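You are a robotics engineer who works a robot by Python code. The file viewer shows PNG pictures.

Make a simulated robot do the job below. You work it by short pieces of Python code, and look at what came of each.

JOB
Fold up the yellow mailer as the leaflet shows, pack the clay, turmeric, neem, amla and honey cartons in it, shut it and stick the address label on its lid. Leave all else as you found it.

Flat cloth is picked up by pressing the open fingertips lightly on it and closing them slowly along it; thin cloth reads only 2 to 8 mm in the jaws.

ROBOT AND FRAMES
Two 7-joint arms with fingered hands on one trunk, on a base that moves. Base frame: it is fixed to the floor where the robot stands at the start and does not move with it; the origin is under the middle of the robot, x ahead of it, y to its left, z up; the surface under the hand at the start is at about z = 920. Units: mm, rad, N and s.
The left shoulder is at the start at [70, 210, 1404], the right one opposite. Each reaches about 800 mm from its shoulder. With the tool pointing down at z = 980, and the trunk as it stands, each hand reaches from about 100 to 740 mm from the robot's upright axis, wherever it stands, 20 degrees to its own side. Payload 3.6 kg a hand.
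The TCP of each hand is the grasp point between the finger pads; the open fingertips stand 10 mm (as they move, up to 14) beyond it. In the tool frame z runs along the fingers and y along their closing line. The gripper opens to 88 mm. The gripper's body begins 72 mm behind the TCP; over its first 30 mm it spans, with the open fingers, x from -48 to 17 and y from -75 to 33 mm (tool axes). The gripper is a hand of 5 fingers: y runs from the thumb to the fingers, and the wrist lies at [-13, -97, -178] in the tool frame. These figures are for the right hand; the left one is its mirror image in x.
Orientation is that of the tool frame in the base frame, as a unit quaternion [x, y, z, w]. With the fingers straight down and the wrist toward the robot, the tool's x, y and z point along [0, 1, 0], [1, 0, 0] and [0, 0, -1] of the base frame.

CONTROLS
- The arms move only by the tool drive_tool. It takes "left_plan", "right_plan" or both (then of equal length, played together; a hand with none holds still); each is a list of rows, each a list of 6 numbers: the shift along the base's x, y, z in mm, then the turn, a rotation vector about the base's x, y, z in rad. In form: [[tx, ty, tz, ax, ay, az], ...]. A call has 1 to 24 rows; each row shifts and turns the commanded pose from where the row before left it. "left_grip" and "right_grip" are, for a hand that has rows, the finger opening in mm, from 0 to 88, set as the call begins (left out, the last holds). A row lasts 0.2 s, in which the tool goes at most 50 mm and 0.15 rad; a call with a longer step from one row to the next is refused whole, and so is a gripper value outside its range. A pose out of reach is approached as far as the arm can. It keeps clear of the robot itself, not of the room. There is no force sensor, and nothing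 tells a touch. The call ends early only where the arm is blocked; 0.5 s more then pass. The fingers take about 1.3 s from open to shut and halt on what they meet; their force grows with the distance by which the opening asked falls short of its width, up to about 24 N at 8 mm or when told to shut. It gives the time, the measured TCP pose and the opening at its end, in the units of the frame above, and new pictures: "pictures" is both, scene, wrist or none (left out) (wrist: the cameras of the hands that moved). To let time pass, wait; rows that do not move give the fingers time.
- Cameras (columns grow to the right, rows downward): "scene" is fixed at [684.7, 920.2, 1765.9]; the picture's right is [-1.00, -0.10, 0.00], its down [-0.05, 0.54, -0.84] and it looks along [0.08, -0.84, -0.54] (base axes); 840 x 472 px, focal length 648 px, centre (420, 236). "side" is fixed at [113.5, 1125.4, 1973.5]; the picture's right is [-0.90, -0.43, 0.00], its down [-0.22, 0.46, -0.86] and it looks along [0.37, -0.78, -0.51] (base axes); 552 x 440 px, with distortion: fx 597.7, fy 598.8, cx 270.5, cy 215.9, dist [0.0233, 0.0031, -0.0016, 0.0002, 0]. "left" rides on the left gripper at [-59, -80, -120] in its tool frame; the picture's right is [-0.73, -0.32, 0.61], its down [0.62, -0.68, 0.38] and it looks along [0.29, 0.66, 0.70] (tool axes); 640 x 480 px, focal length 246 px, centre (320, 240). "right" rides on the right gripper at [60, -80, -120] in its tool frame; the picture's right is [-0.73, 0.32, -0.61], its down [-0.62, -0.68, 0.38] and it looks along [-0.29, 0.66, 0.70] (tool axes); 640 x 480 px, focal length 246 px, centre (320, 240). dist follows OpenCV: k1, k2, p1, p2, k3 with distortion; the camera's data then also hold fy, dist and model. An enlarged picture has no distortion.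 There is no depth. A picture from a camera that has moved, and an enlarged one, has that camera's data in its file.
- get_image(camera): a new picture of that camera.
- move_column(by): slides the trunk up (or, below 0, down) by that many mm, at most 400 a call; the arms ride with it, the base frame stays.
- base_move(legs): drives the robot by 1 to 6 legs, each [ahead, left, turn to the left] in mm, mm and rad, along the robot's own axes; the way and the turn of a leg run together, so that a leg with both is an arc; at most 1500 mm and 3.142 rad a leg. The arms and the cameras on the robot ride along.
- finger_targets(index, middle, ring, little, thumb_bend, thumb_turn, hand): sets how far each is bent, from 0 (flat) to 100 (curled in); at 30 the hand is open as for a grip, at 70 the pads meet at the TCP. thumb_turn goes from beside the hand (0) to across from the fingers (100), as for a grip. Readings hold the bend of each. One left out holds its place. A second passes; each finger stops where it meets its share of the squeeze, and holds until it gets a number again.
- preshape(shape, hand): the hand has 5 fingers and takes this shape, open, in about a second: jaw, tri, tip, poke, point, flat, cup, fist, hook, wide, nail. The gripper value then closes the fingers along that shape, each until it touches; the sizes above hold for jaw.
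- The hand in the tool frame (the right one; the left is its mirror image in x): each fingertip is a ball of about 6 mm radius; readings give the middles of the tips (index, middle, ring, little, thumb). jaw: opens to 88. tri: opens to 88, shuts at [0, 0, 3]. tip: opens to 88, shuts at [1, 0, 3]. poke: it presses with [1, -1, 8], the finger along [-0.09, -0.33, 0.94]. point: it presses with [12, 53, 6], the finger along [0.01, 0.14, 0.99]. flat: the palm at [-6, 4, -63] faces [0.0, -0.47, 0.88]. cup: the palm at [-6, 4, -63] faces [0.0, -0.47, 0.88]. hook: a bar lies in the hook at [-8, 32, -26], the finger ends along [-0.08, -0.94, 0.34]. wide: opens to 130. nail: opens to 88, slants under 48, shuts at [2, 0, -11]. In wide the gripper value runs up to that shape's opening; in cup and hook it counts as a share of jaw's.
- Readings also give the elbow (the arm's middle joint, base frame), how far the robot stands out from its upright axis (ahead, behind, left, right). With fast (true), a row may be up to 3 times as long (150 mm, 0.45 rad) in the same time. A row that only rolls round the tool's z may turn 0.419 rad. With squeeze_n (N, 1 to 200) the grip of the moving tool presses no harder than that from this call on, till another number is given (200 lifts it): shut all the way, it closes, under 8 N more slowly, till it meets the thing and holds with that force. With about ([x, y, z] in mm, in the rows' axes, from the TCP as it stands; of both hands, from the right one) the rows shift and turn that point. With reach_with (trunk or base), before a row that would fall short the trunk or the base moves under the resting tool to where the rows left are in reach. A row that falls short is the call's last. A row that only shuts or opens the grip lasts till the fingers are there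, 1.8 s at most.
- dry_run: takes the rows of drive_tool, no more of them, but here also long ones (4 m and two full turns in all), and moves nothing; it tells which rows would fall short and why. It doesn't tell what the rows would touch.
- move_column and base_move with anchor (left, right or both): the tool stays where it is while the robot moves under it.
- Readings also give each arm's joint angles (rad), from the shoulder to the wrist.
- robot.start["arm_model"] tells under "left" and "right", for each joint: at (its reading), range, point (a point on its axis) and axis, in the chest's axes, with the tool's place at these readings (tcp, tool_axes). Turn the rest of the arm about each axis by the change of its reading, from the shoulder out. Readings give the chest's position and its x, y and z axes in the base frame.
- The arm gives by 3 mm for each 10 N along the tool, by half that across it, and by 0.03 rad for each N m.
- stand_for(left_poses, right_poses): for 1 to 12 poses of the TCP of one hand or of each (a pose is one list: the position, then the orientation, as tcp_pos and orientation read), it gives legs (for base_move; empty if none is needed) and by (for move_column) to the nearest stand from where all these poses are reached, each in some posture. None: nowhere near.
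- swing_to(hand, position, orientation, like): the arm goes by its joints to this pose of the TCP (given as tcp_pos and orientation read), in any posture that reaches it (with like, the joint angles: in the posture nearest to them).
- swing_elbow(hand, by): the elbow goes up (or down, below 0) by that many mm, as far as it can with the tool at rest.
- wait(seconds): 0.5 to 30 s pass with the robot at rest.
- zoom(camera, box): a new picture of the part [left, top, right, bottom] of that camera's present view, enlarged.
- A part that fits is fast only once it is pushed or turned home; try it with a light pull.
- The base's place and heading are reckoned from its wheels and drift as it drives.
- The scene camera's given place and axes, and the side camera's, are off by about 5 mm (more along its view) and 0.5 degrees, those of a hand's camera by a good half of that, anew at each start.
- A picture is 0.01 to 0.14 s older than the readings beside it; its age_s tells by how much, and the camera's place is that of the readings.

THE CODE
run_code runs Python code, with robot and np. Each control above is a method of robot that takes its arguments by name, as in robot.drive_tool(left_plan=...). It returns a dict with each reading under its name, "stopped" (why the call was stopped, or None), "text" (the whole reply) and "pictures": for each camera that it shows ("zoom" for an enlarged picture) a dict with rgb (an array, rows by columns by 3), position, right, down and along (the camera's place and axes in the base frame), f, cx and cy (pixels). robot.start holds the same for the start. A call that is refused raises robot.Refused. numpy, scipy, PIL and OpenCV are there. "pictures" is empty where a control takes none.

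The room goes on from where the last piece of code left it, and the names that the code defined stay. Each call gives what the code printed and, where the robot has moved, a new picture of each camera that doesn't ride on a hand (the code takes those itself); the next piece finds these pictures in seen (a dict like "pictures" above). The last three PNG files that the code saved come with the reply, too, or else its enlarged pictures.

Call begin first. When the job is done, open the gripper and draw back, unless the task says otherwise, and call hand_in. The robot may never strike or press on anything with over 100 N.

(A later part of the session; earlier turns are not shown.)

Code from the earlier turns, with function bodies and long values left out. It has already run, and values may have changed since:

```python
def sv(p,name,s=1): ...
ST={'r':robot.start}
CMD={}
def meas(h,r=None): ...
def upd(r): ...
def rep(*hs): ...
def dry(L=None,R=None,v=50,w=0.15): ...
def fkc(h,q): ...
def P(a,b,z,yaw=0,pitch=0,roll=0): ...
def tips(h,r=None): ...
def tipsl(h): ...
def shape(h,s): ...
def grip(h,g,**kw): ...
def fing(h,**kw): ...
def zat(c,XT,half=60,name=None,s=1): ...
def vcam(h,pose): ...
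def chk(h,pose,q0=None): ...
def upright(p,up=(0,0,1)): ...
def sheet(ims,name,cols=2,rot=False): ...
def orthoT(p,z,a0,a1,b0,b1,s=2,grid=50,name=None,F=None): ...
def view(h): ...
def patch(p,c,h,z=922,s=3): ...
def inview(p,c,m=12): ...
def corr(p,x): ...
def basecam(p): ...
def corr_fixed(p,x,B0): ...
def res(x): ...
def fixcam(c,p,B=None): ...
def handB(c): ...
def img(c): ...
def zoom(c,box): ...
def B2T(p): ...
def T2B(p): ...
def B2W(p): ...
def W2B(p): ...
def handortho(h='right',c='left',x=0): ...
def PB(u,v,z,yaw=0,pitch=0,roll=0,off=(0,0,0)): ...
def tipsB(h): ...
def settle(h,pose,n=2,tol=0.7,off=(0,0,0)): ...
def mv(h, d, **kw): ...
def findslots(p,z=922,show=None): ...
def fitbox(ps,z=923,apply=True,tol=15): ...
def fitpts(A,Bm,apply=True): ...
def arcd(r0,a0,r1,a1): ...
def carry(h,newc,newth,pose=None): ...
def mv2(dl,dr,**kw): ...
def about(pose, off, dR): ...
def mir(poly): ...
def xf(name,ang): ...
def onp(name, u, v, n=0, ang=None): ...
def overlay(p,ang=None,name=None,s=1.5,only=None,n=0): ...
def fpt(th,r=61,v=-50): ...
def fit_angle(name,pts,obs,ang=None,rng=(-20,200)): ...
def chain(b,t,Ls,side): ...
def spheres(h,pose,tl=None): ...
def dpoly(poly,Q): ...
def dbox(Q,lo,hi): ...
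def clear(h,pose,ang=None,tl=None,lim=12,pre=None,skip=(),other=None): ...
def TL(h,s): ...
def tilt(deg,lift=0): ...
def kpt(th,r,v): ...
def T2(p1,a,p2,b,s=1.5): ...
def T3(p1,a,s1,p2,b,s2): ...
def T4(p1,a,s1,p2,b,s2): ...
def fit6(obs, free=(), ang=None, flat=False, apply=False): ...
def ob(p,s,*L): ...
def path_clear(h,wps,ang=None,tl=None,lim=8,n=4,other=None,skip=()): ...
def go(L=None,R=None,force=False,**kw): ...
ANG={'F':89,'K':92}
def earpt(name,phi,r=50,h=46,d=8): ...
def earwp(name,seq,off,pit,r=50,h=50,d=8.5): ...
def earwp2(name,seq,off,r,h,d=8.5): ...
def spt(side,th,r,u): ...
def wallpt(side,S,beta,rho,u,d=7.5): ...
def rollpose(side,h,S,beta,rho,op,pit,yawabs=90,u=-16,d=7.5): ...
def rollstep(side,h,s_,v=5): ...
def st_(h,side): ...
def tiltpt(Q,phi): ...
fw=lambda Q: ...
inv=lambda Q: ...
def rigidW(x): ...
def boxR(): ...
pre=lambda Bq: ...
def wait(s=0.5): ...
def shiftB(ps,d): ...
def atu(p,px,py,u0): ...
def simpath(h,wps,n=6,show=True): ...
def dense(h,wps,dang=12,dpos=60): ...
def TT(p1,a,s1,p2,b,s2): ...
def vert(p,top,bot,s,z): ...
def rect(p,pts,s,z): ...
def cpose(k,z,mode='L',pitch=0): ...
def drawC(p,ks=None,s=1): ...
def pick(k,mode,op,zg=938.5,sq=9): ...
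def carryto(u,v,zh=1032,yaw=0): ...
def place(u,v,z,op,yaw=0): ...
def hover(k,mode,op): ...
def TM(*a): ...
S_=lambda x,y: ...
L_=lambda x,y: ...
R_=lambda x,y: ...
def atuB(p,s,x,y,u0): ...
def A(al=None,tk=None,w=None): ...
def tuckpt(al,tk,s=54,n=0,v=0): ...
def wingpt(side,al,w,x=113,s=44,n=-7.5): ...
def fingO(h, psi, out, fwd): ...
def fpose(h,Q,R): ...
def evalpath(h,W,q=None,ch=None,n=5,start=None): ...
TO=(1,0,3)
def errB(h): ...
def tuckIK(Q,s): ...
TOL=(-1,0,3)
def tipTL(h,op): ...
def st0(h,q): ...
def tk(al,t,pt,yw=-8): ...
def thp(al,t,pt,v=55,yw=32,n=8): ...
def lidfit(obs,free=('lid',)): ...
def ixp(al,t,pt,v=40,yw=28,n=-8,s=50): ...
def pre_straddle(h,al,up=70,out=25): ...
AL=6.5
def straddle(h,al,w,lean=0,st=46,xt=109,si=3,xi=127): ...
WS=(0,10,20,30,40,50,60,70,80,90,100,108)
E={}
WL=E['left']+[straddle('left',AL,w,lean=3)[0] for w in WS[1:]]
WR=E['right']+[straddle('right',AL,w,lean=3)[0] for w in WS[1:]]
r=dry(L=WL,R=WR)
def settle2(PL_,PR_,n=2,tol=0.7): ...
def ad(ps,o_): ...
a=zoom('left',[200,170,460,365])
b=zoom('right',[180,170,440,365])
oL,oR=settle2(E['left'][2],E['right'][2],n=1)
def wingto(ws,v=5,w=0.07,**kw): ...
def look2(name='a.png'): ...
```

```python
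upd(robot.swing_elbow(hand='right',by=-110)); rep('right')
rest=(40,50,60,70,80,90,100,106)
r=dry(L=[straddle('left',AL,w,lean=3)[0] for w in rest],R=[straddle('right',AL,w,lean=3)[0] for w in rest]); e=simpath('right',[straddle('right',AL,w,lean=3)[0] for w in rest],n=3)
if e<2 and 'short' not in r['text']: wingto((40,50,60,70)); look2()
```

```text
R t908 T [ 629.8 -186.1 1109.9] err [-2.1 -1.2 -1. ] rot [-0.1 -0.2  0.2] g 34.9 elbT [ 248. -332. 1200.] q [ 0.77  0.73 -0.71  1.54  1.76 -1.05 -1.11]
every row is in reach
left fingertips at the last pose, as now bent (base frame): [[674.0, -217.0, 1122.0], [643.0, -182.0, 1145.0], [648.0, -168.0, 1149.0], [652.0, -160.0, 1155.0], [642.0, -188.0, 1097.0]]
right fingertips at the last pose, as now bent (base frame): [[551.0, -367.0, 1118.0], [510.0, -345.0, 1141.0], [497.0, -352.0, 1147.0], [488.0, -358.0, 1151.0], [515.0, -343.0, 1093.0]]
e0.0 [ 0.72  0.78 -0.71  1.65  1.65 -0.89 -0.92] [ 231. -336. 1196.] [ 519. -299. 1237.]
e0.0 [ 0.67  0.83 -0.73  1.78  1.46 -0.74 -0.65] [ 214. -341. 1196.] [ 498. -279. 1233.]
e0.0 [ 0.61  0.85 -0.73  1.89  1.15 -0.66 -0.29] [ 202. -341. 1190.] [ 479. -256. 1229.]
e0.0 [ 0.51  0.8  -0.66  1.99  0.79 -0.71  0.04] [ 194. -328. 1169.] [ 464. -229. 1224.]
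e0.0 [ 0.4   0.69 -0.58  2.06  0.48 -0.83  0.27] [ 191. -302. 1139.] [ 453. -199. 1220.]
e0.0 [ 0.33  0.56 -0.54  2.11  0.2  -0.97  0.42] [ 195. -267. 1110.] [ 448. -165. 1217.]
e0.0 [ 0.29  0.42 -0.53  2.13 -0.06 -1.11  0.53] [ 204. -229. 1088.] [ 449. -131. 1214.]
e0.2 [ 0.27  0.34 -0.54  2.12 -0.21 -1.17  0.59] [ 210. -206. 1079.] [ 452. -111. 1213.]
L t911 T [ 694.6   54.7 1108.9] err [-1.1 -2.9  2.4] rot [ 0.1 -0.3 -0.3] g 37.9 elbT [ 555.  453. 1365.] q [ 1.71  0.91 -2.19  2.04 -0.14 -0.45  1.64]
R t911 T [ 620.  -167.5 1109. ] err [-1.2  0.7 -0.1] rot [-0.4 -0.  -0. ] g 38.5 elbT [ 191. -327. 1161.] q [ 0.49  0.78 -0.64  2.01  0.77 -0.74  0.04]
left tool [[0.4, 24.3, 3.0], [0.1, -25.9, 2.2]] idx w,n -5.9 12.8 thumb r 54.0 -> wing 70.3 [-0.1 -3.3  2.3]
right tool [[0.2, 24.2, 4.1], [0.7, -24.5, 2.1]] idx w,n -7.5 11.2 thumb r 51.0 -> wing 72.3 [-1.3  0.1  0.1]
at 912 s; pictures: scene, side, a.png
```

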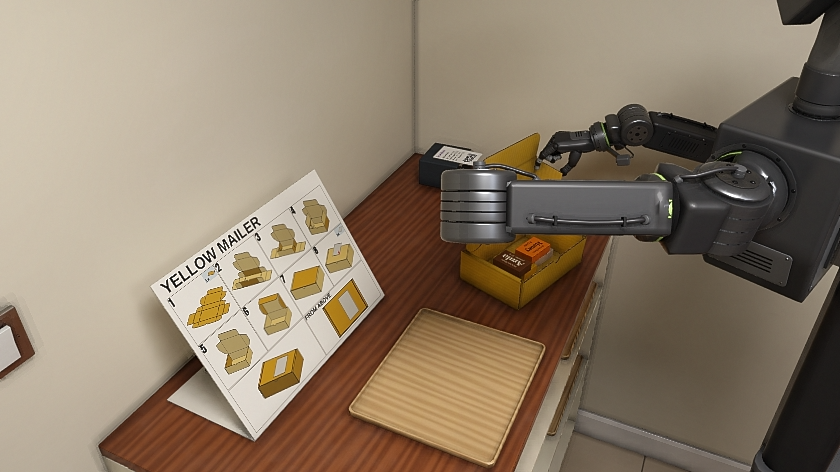

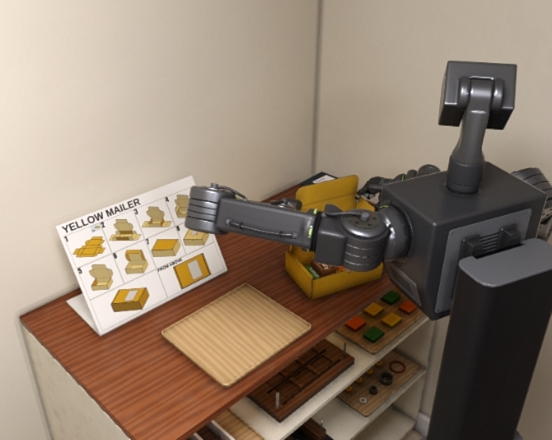

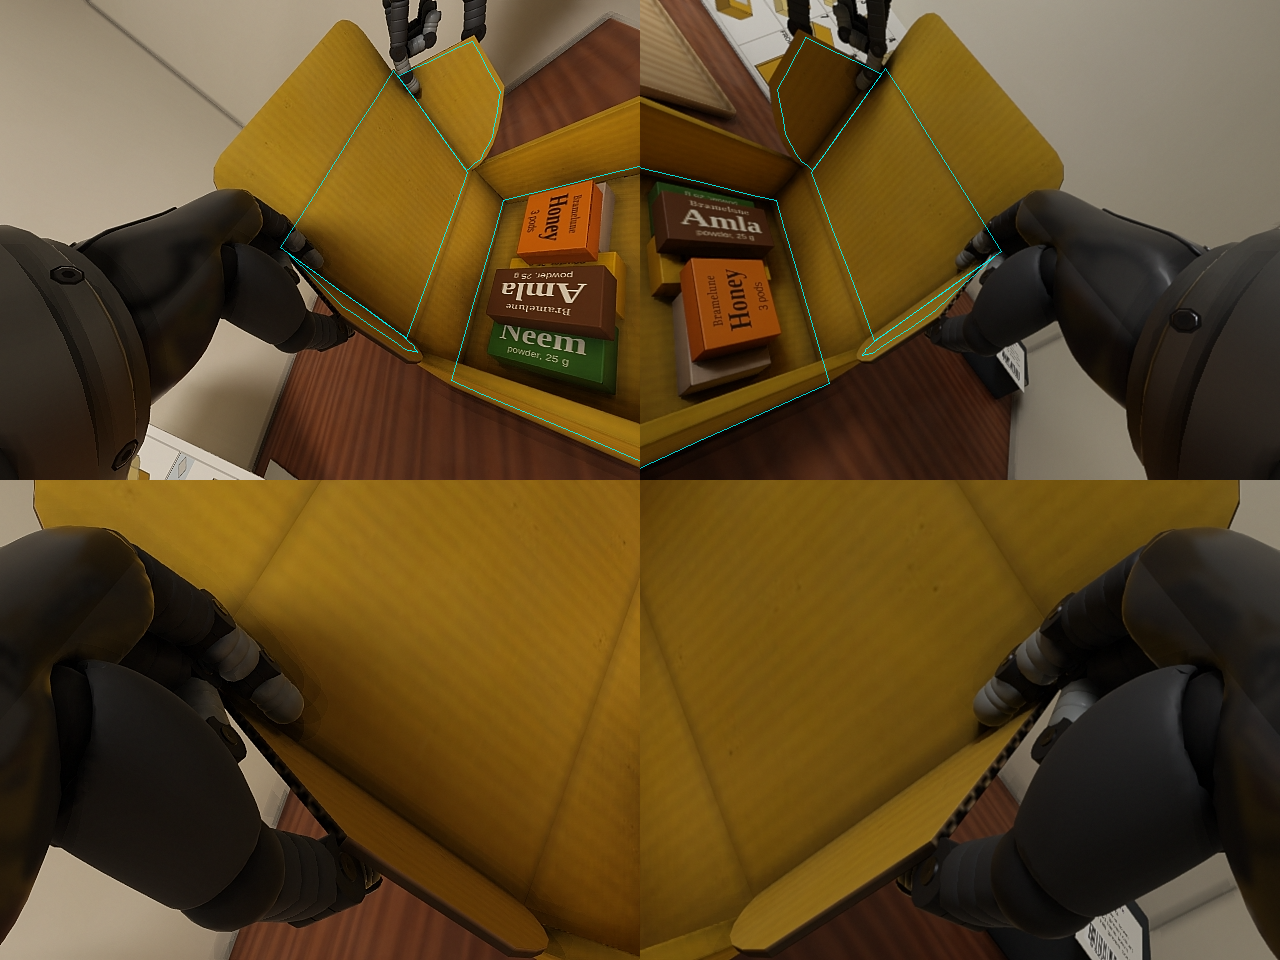

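```python
wingto((80,90,100,104),lg=33,rg=33); look2()
```

```text
L t914 T [ 685.7   40.2 1108. ] err [-0.1 -2.5  2.1] rot [ 0.4 -0.3 -0.3] g 33.6 elbT [ 584.  377. 1340.] q [ 1.56  0.66 -2.06  2.14  0.03 -1.34  1.85]
R t914 T [ 619.7 -151.  1106.8] err [-2.9 -0.6 -1.7] rot [-0.3  0.2  0.3] g 30.9 elbT [ 207. -216. 1077.] q [ 0.27  0.36 -0.54  2.14 -0.17 -1.16  0.56]
left tool [[-0.4, 22.1, 2.3], [0.5, -22.5, 3.3]] idx w,n -10.2 13.5 thumb r 53.5 -> wing 102.7 [ 0.7 -2.8  2.3]
right tool [[0.6, 21.0, 4.1], [-1.8, -21.3, 1.8]] idx w,n -10.0 14.4 thumb r 53.4 -> wing 101.4 [-2.5 -1.7 -1.7]
at 915 s; pictures: scene, side, a.png
```

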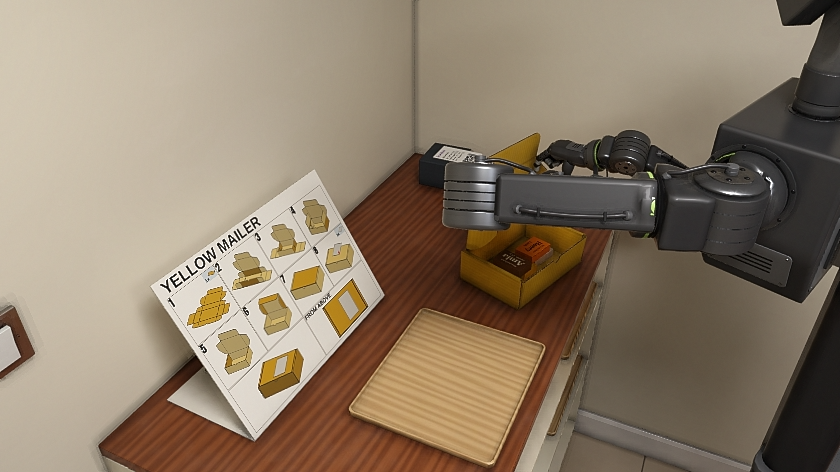

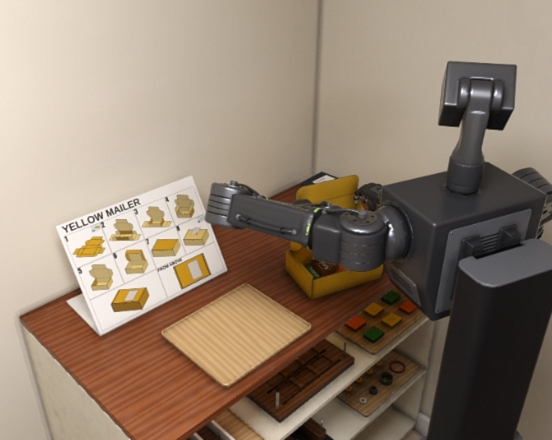

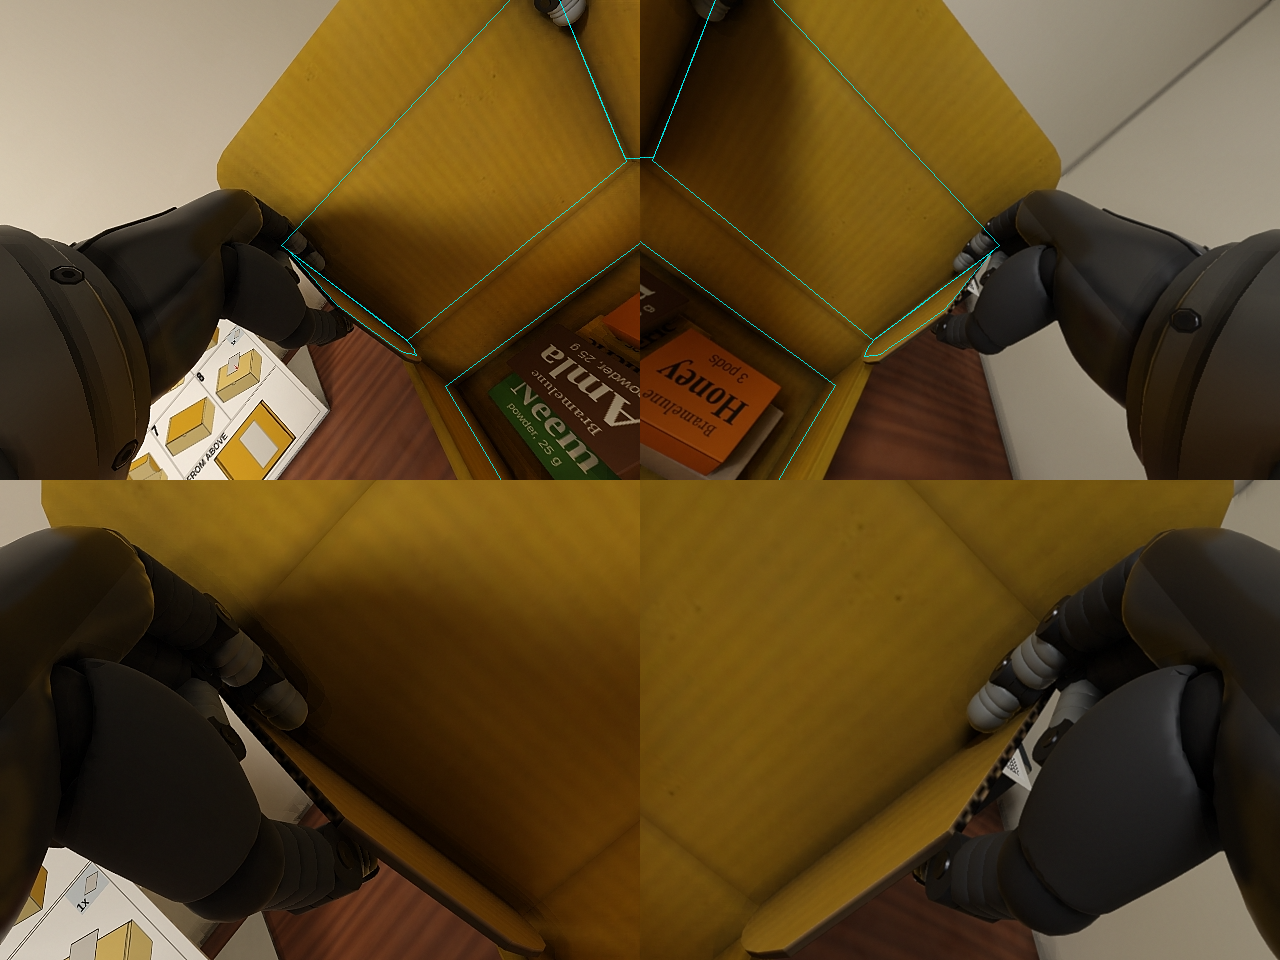

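```python
wingto((90,80,70,60,52),v=7,w=0.1,lg=42,rg=42)
pL=img('left'); pR=img('right'); zL=zat('left',B2T(onp('wR',240,-140,0,A(AL,0,65))),60); zR=zat('right',B2T(onp('wL',240,140,0,A(AL,0,65))),60)
sheet([pL,pR,zL,zR],'a.png')
```

```text
L t918 T [ 701.8   59.5 1109. ] err [-2.  -2.6  1.8] rot [-0.1 -0.6 -0.2] g 41.1 elbT [ 551.  452. 1369.] q [ 1.71  0.93 -2.17  1.87 -0.2  -0.02  1.55]
R t918 T [ 623.7 -177.3 1109. ] err [-1.  -0.6 -0.8] rot [-0.2  0.  -0. ] g 41.9 elbT [ 209. -352. 1202.] q [ 0.69  0.86 -0.79  1.82  1.4  -0.68 -0.55]
left tool [[0.8, 26.5, 3.8], [0.3, -26.7, 3.0]] idx w,n -4.9 11.3 thumb r 53.0 -> wing 53.5 [-1.1 -3.   1.8]
right tool [[0.5, 26.7, 4.0], [-0.7, -27.8, 2.7]] idx w,n -6.3 9.0 thumb r 51.6 -> wing 51.0 [-0.7 -0.9 -0.8]
at 918 s; pictures: scene, side, a.png
```

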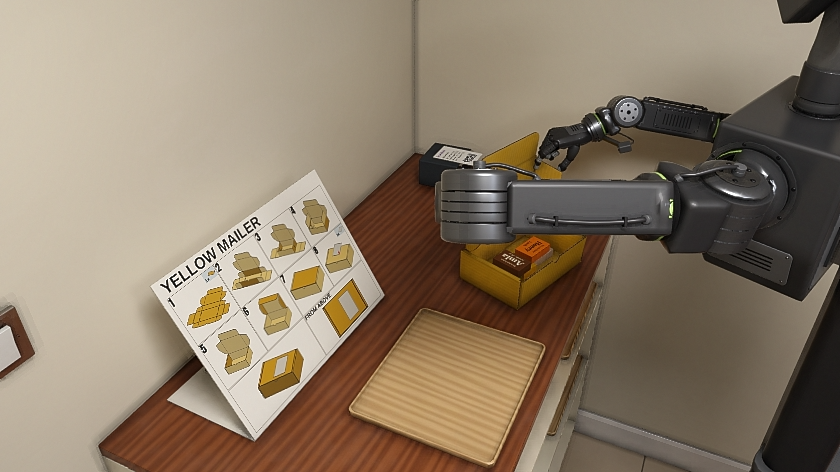

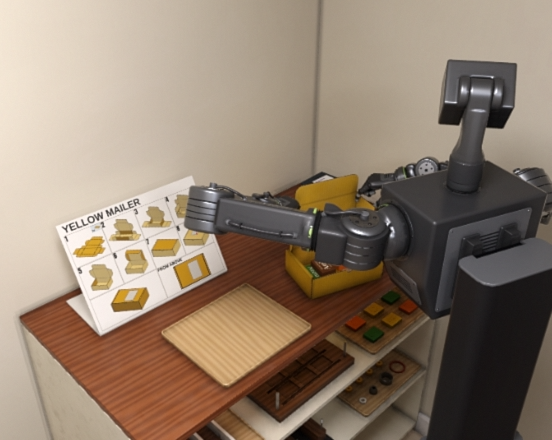

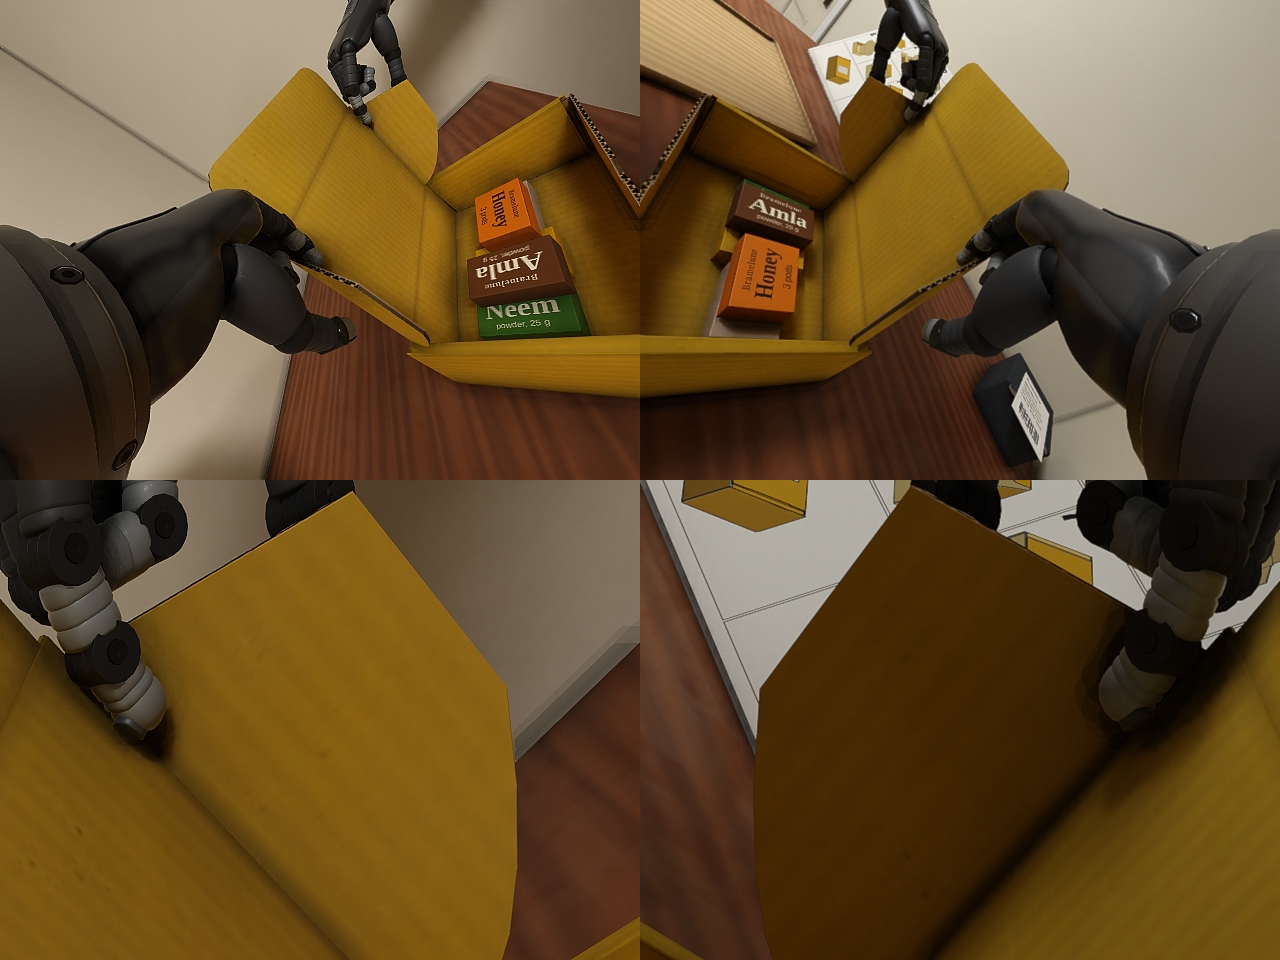

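```python
go(L=[shiftB(CMD['left'],[-7,0,25]),shiftB(CMD['left'],[-22,25,60])],R=[shiftB(CMD['right'],[-7,0,25]),shiftB(CMD['right'],[-22,-25,60])],v=12); wait()
ANG.update(wL=76,wR=76); pL=img('left'); pR=img('right'); zs=zat('scene',B2T([20,0,1020]),130)
sv(pL,'a.png',2); sv(pR,'b.png',2); overlay(zs,s=1.5,name='c.png',only=['base','F','wL','wR','lid'])
```

```text
L t920 T [ 689.3   89.9 1168.5] err [-1.7 -3.   1.3] rot [-0.1 -0.6 -0.1] g 41.1 elbT [ 531.  485. 1424.] q [ 2.06  1.   -2.41  2.01 -0.13  0.02  1.58]
R t920 T [ 595.  -192.4 1170.5] err [-0.8  0.8  0.7] rot [-0.2  0.  -0. ] g 41.9 elbT [ 184. -370. 1235.] q [ 0.72  0.99 -0.71  1.96  1.48 -0.76 -0.47]
at 920 s; pictures: scene, side, a.png, b.png, c.png
```

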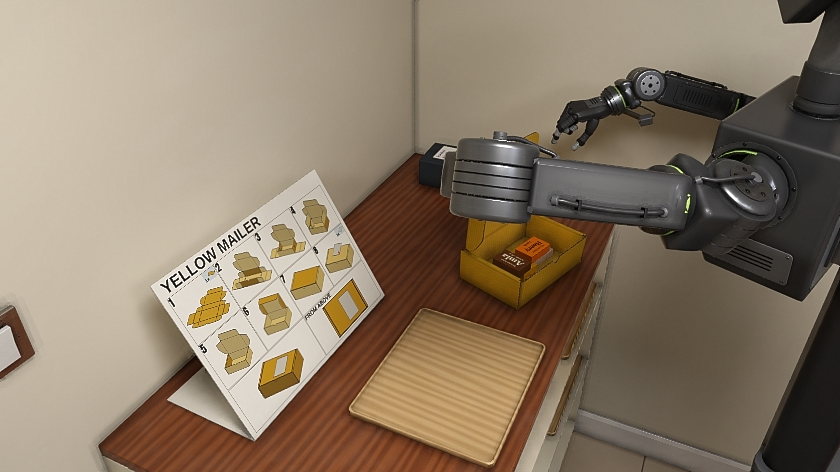

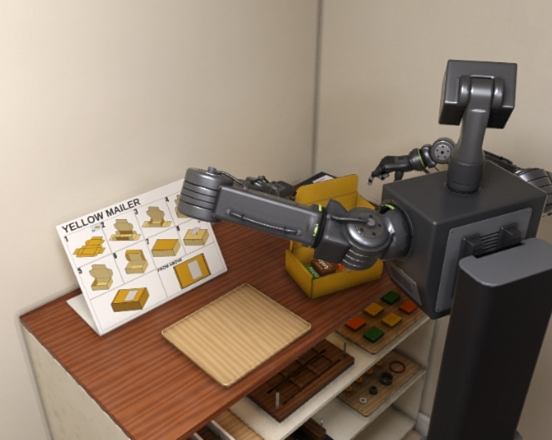

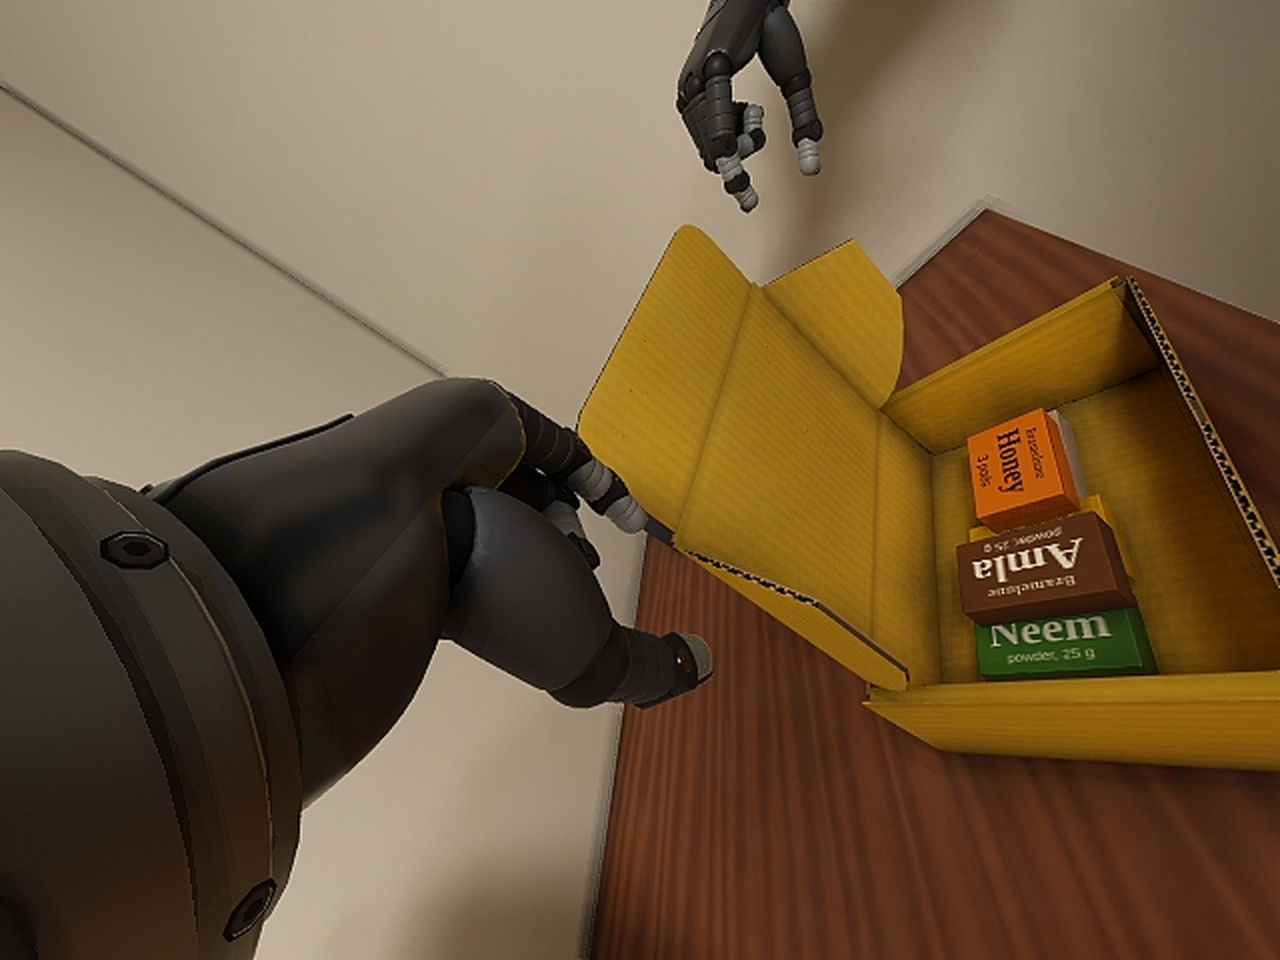

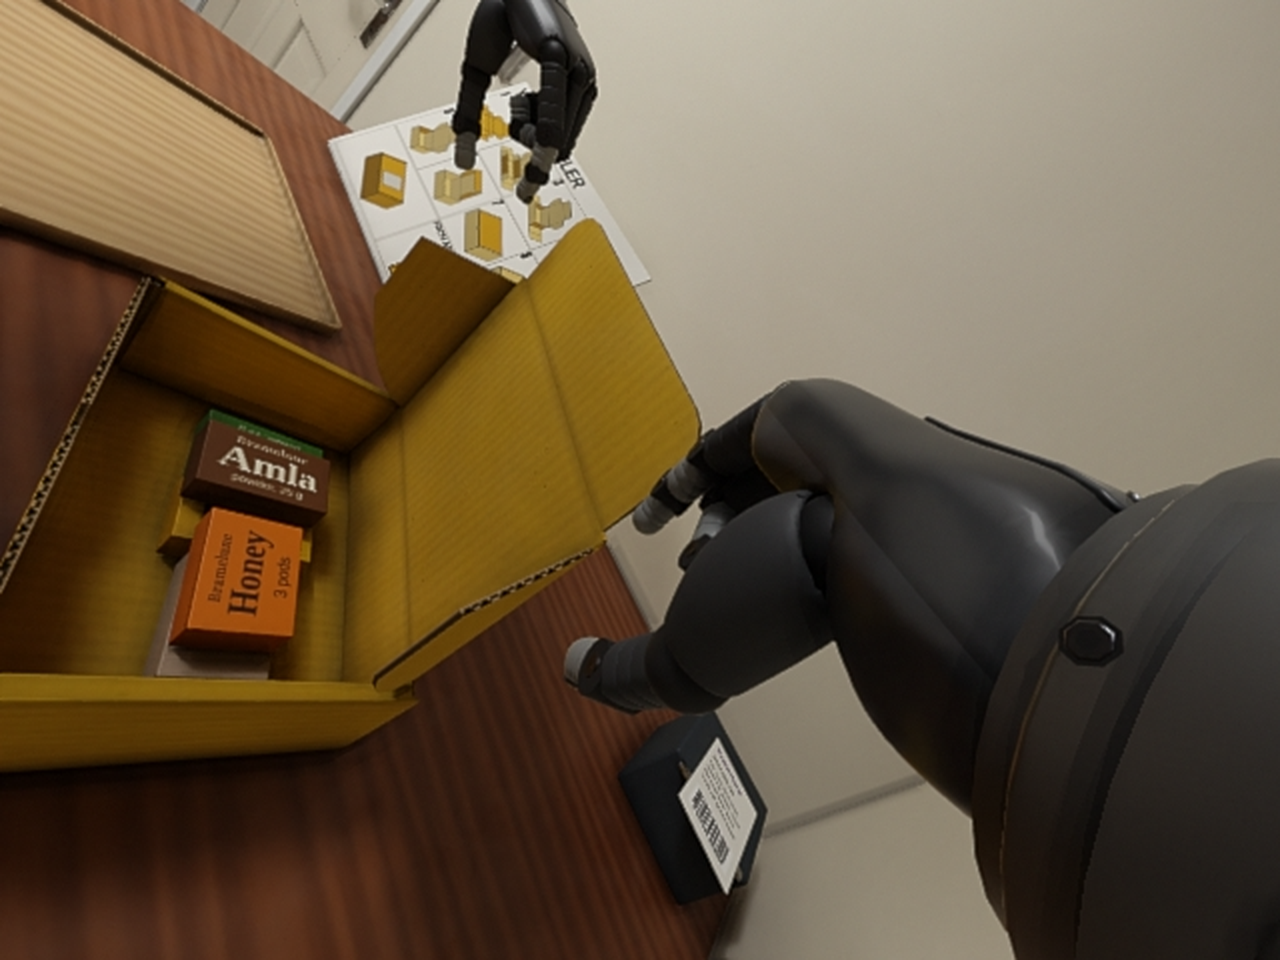

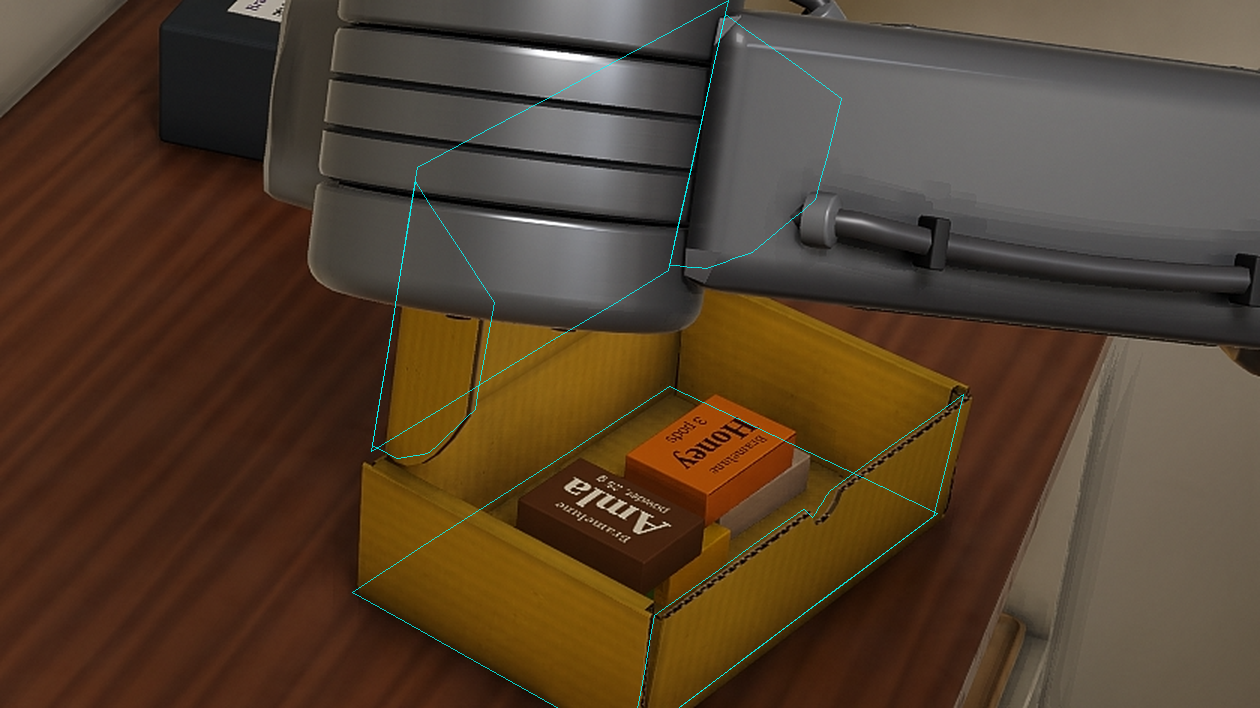

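```python
o=ob(pL,2,('lid',298,-108,0,757,285),('wR',270,-169,0,852,240),('wR',215,-169,0,900,297),('lid',298,108,0,676,546),('wL',270,169,0,817,602),('wL',215,169,0,906,672),('F',-147,-115.5,0,1131,277),('SL',78,189.5,-1.5,864,703),('base',78,120,-1.5,941,751))
o+=ob(pR,2,('lid',298,108,0,524,280),('wL',270,169,0,424,238),('wL',215,169,0,377,293),('lid',298,-108,0,604,541),('wR',270,-169,0,462,611),('wR',215,-169,0,376,682),('F',-147,115.5,0,147,278),('SR',78,-189.5,-1.5,417,702),('base',78,-120,-1.5,345,746))
o+=ob(zs,1.5,('F',-147,-115.5,0,970,396),('F',-147,115.5,0,657,616),('SL',78,189.5,-1.5,362,464),('base',78,120,-1.5,359,588))
x=fit6(o,free=('lid','wL','wR','F'),flat=True,apply=True)
for k,(a,b) in {'wRtop':((852,240),(462,611)),'wLtop':((817,602),(424,238)),'lidTR':((757,285),(604,541)),'lidTL':((676,546),(524,280))}.items(): print(k,TM((pL,2,a),(pR,2,b)))
```

```text
shift [-4.2  0.7 -0. ] rpy [-0.   0.   0.1] {'lid': 6.6, 'wL': 67.8, 'wR': 65.5, 'F': 86.9} res [4.  1.5 0.7 1.7 1.5 1.  0.8 1.  2.2 1.4 0.7 3.8 1.3 1.1 2.1 2.1 1.1 2.9 0.9 2.6 1.6 5.9]
{'c': array([620.32, -43.76]), 'th': np.float64(-18.813797449496338)}
wRtop (array([  11.7, -132.1, 1109. ]), [0.6, 0.6])
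wLtop (array([  10. ,  130.4, 1109.6]), [0.3, 0.3])
lidTR (array([  64.6, -105.4, 1139.6]), [1.3, 1.3])
lidTL (array([  64.3,  108.3, 1140.1]), [0.2, 0.2])
at 920 s; pictures: none, as the robot has not moved
```

```python
SG=52; VQ=-5; offW=np.zeros(3); AL=ANG['lid']-1
def tk(al,t,pt,yw=12): p,R=PB(*tuckpt(al,t,SG,v=VQ),yw,pt,off=TO); return (p+offW,R)
TP=[(AL,0,18),(11,5,28),(8,15,38),(2,28,46),(-5,45,54),(-10,65,63),(-12,85,72),(-12,102,79)]
hvR=shiftB(tk(*TP[0]),[-8,0,40]); wr=[PB(0,-150,1225,35,22,off=TO),PB(30,-60,1245,20,20,off=TO),hvR]
gL=PB(-48,115,975,-88,20,off=TOL); hvL=shiftB(gL,[0,14,42]); wl=[PB(-35,190,1130,-70,22,off=TOL),PB(-50,165,1050,-85,20,off=TOL),hvL]
simpath('right',wr+[tk(*x_) for x_ in TP],n=4); simpath('left',wl+[gL]); path_clear('right',wr,lim=14); path_clear('left',wl+[gL],lim=14)
for x_ in TP[3:]: print(clear('right',tk(*x_),A(*x_[:2]),tl=tipTL('right',0),lim=25,other=(gL,tipTL('left',6)),skip=('tuck',)))
```

```text
e0.0 [ 0.8   1.04 -0.66  2.2   1.05 -0.97  0.37] [ 184. -375. 1255.] [ 424. -243. 1356.]
e0.1 [ 1.17  0.7  -1.03  2.14  0.67 -1.33  0.9 ] [ 303. -337. 1274.] [ 477. -127. 1382.]
e0.1 [ 1.45  0.52 -1.37  1.97  0.63 -1.38  1.22] [ 360. -303. 1328.] [ 518.  -61. 1376.]
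e0.2 [ 1.38  0.52 -1.42  1.94  0.54 -1.32  1.25] [ 357. -301. 1308.] [ 525.  -63. 1336.]
e0.2 [ 1.31  0.57 -1.47  2.11  0.25 -1.35  1.38] [ 343. -310. 1289.] [ 481.  -53. 1304.]
e0.2 [ 1.24  0.59 -1.52  2.14 -0.03 -1.33  1.47] [ 333. -313. 1271.] [ 466.  -52. 1272.]
e0.2 [ 1.19  0.59 -1.56  2.11 -0.25 -1.29  1.55] [ 328. -311. 1257.] [ 466.  -54. 1243.]
e0.2 [ 1.13  0.58 -1.59  2.04 -0.49 -1.25  1.64] [ 323. -308. 1241.] [ 470.  -56. 1210.]
e0.2 [ 1.06  0.56 -1.63  1.95 -0.77 -1.25  1.78] [ 318. -300. 1221.] [ 472.  -57. 1166.]
e0.2 [ 0.99  0.53 -1.68  1.83 -1.03 -1.29  1.93] [ 315. -289. 1201.] [ 473.  -57. 1118.]
e0.2 [ 0.94  0.49 -1.71  1.7  -1.22 -1.35  2.06] [ 315. -276. 1187.] [ 477.  -57. 1079.]
e0.0 [ 2.04  1.13 -2.47  1.93 -0.18  0.43  1.52] [ 508.  513. 1403.] [ 659.  305. 1261.]
e0.0 [ 1.7   0.97 -2.32  1.74 -0.14  0.58  1.26] [ 546.  469. 1362.] [ 676.  274. 1187.]
e0.2 [ 1.57  0.85 -2.25  1.66 -0.1   0.55  1.19] [ 563.  435. 1338.] [ 674.  236. 1154.]
e0.2 [ 1.43  0.78 -2.19  1.57 -0.08  0.53  1.12] [ 567.  417. 1306.] [ 669.  223. 1112.]
0  | e0.0 q[ 0.81  1.05 -0.67  2.2   1.05 -0.96  0.38] elb[ 184. -376. 1257.] wr[ 424. -243. 1356.]
1  | e0.0 q[ 1.35  0.76 -1.23  2.14  0.71 -1.24  1.02] elb[ 299. -349. 1313.] wr[ 477. -127. 1382.]
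2  | e0.0 q[ 1.46  0.52 -1.39  1.97  0.64 -1.37  1.23] elb[ 360. -303. 1332.] wr[ 518.  -61. 1376.]
0  | e0.0 q[ 2.04  1.13 -2.47  1.93 -0.18  0.43  1.52] elb[ 508.  513. 1403.] wr[ 659.  305. 1261.]
1  | e0.0 q[ 1.66  0.99 -2.26  1.74 -0.21  0.58  1.31] elb[ 543.  473. 1355.] wr[ 676.  274. 1187.]
2  | e0.0 q[ 1.52  0.87 -2.17  1.66 -0.22  0.56  1.28] elb[ 559.  441. 1328.] wr[ 674.  236. 1154.]
3 0.50[TL:idxT=12 IL:idxT=12] 0.75[TL:idxT=11 IL:idxT=11] 1.00[eFL:mid2=10 SL:mid2=6 TL:mid2=6 IL:mid2=8] | e0.0 q[ 1.36  0.81 -2.09  1.57 -0.23  0.54  1.23] elb[ 561.  425. 1295.] wr[ 669.  223. 1112.]
at 920 s; pictures: none, as the robot has not moved
```

```python
go(L=dense('left',wl),lg=40,quiet=True); settle('left',hvL); off=CMD['left'][0]-meas('left')[0]; go(L=(gL[0]+off,gL[1]),v=15,quiet=True); settle('left',gL)
grip('left',0,squeeze_n=22); wait(); mv('left',[0,0,-5],v=2,quiet=True); print(ST['r']['left_grip_width'],errB('left'),tipsB('left')[[0,4]].round(1))
go(R=dense('right',wr),rg=36,v=30); settle('right',hvR)
pR=img('right'); pL=img('left')
sheet([overlay(p_,s=1,only=['lid','tuck','base','F','wR']) for p_ in (zat('scene',B2T([40,0,1150]),90),pL,pR)],'a.png')
```

```text
2.4 [ 0.5 -2.9  6.4] [[-47.1 108.4 976.7]
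 [-45.5 123.9 972.4]]
R t935 T [ 664.3  -65.9 1234.7] err [-1.2 -0.2 -1.7] rot [-0.3  0.2  0.1] g 35.2 elbT [ 361. -302. 1322.] q [ 1.43  0.51 -1.35  1.99  0.62 -1.41  1.21]
at 937 s; pictures: scene, side, a.png
```

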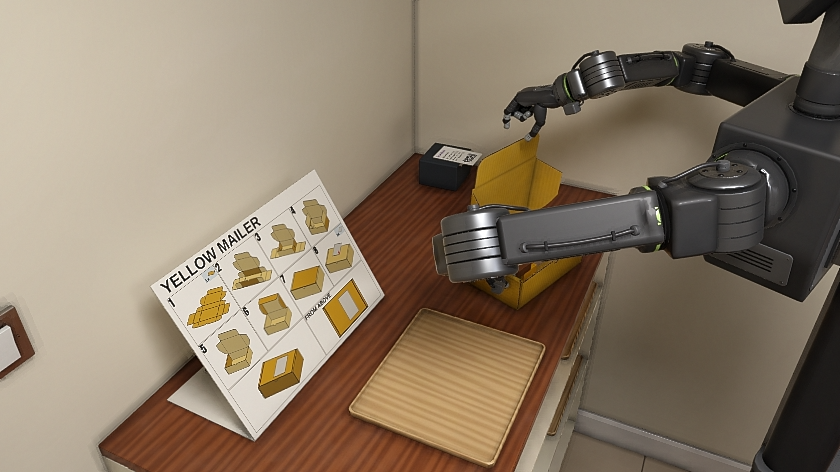

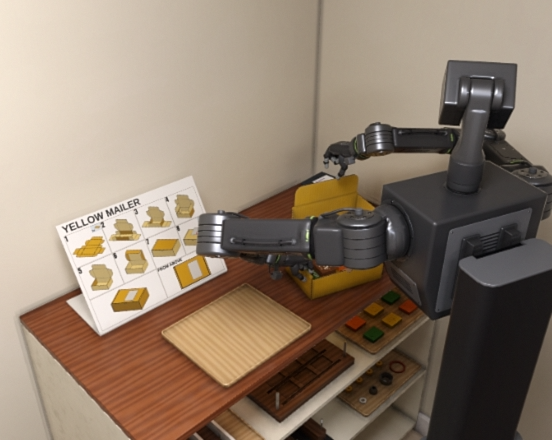

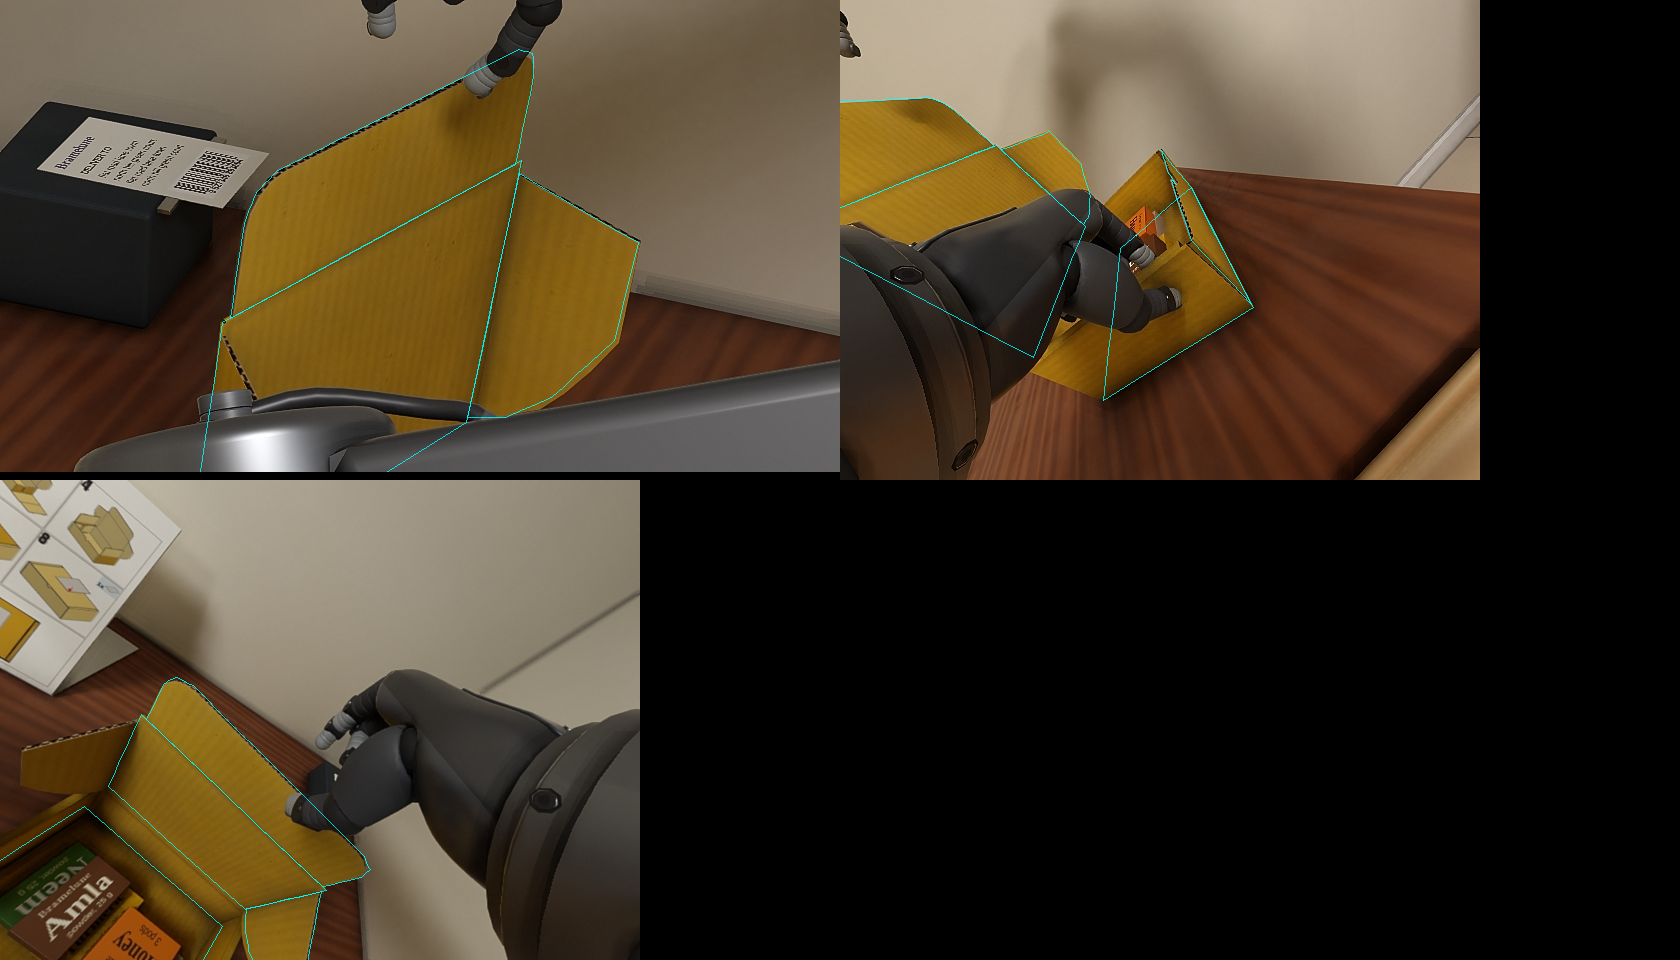

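```python
g0=tk(*TP[0]); off=CMD['right'][0]-meas('right')[0]; go(R=(g0[0]+off,g0[1]),v=12,quiet=True); settle('right',g0); offW=CMD['right'][0]-g0[0]; print(offW.round(1))
grip('right',0,squeeze_n=20); wait(); print(tipsB('right')[[0,4]].round(1))
ims=[]
for x_ in [(13,5,30),(12,15,42),(7,28,50),(1,42,56),(-5,55,62)]:
    go(R=tk(*x_),v=4,w=0.05,quiet=True); wait(); e=errB('right'); Q=tipsB('right')[[0,4]].mean(0); s_=tuckIK(Q,SG); print(x_,e,s_,'L',errB('left'))
    ANG.update(A(*s_)); ims.append(overlay(zat('scene',B2T([40,0,1100]),130),s=1,only=['lid','tuck','base','F','wR']))
    if e[2]>11: break
sheet(ims[-3:]+[overlay(img('left'),s=1,only=['lid','tuck','base','F','wR'])],'a.png')
```

```text
[-0.3  0.2  0.1]
[[  60.5   -4.3 1193.2]
 [  50.7   -7.3 1190.8]]
(13, 5, 30) [-1.2 -0.  -1. ] [11.9 13.8] L [ 0.8 -2.9  6.1]
(12, 15, 42) [-0.8 -1.7  1.8] [16.6  0. ] L [ 0.7 -3.1  6.1]
(7, 28, 50) [-3.7 -0.2  2.8] [11.5 15.8] L [ 0.8 -3.1  6.1]
(1, 42, 56) [-3.9 -0.4  2.6] [ 3.7 36.2] L [ 0.7 -3.1  6. ]
(-5, 55, 62) [-1.8 -0.1  3.4] [-3.3 50.5] L [ 0.7 -3.1  6. ]
at 952 s; pictures: scene, side, a.png
```

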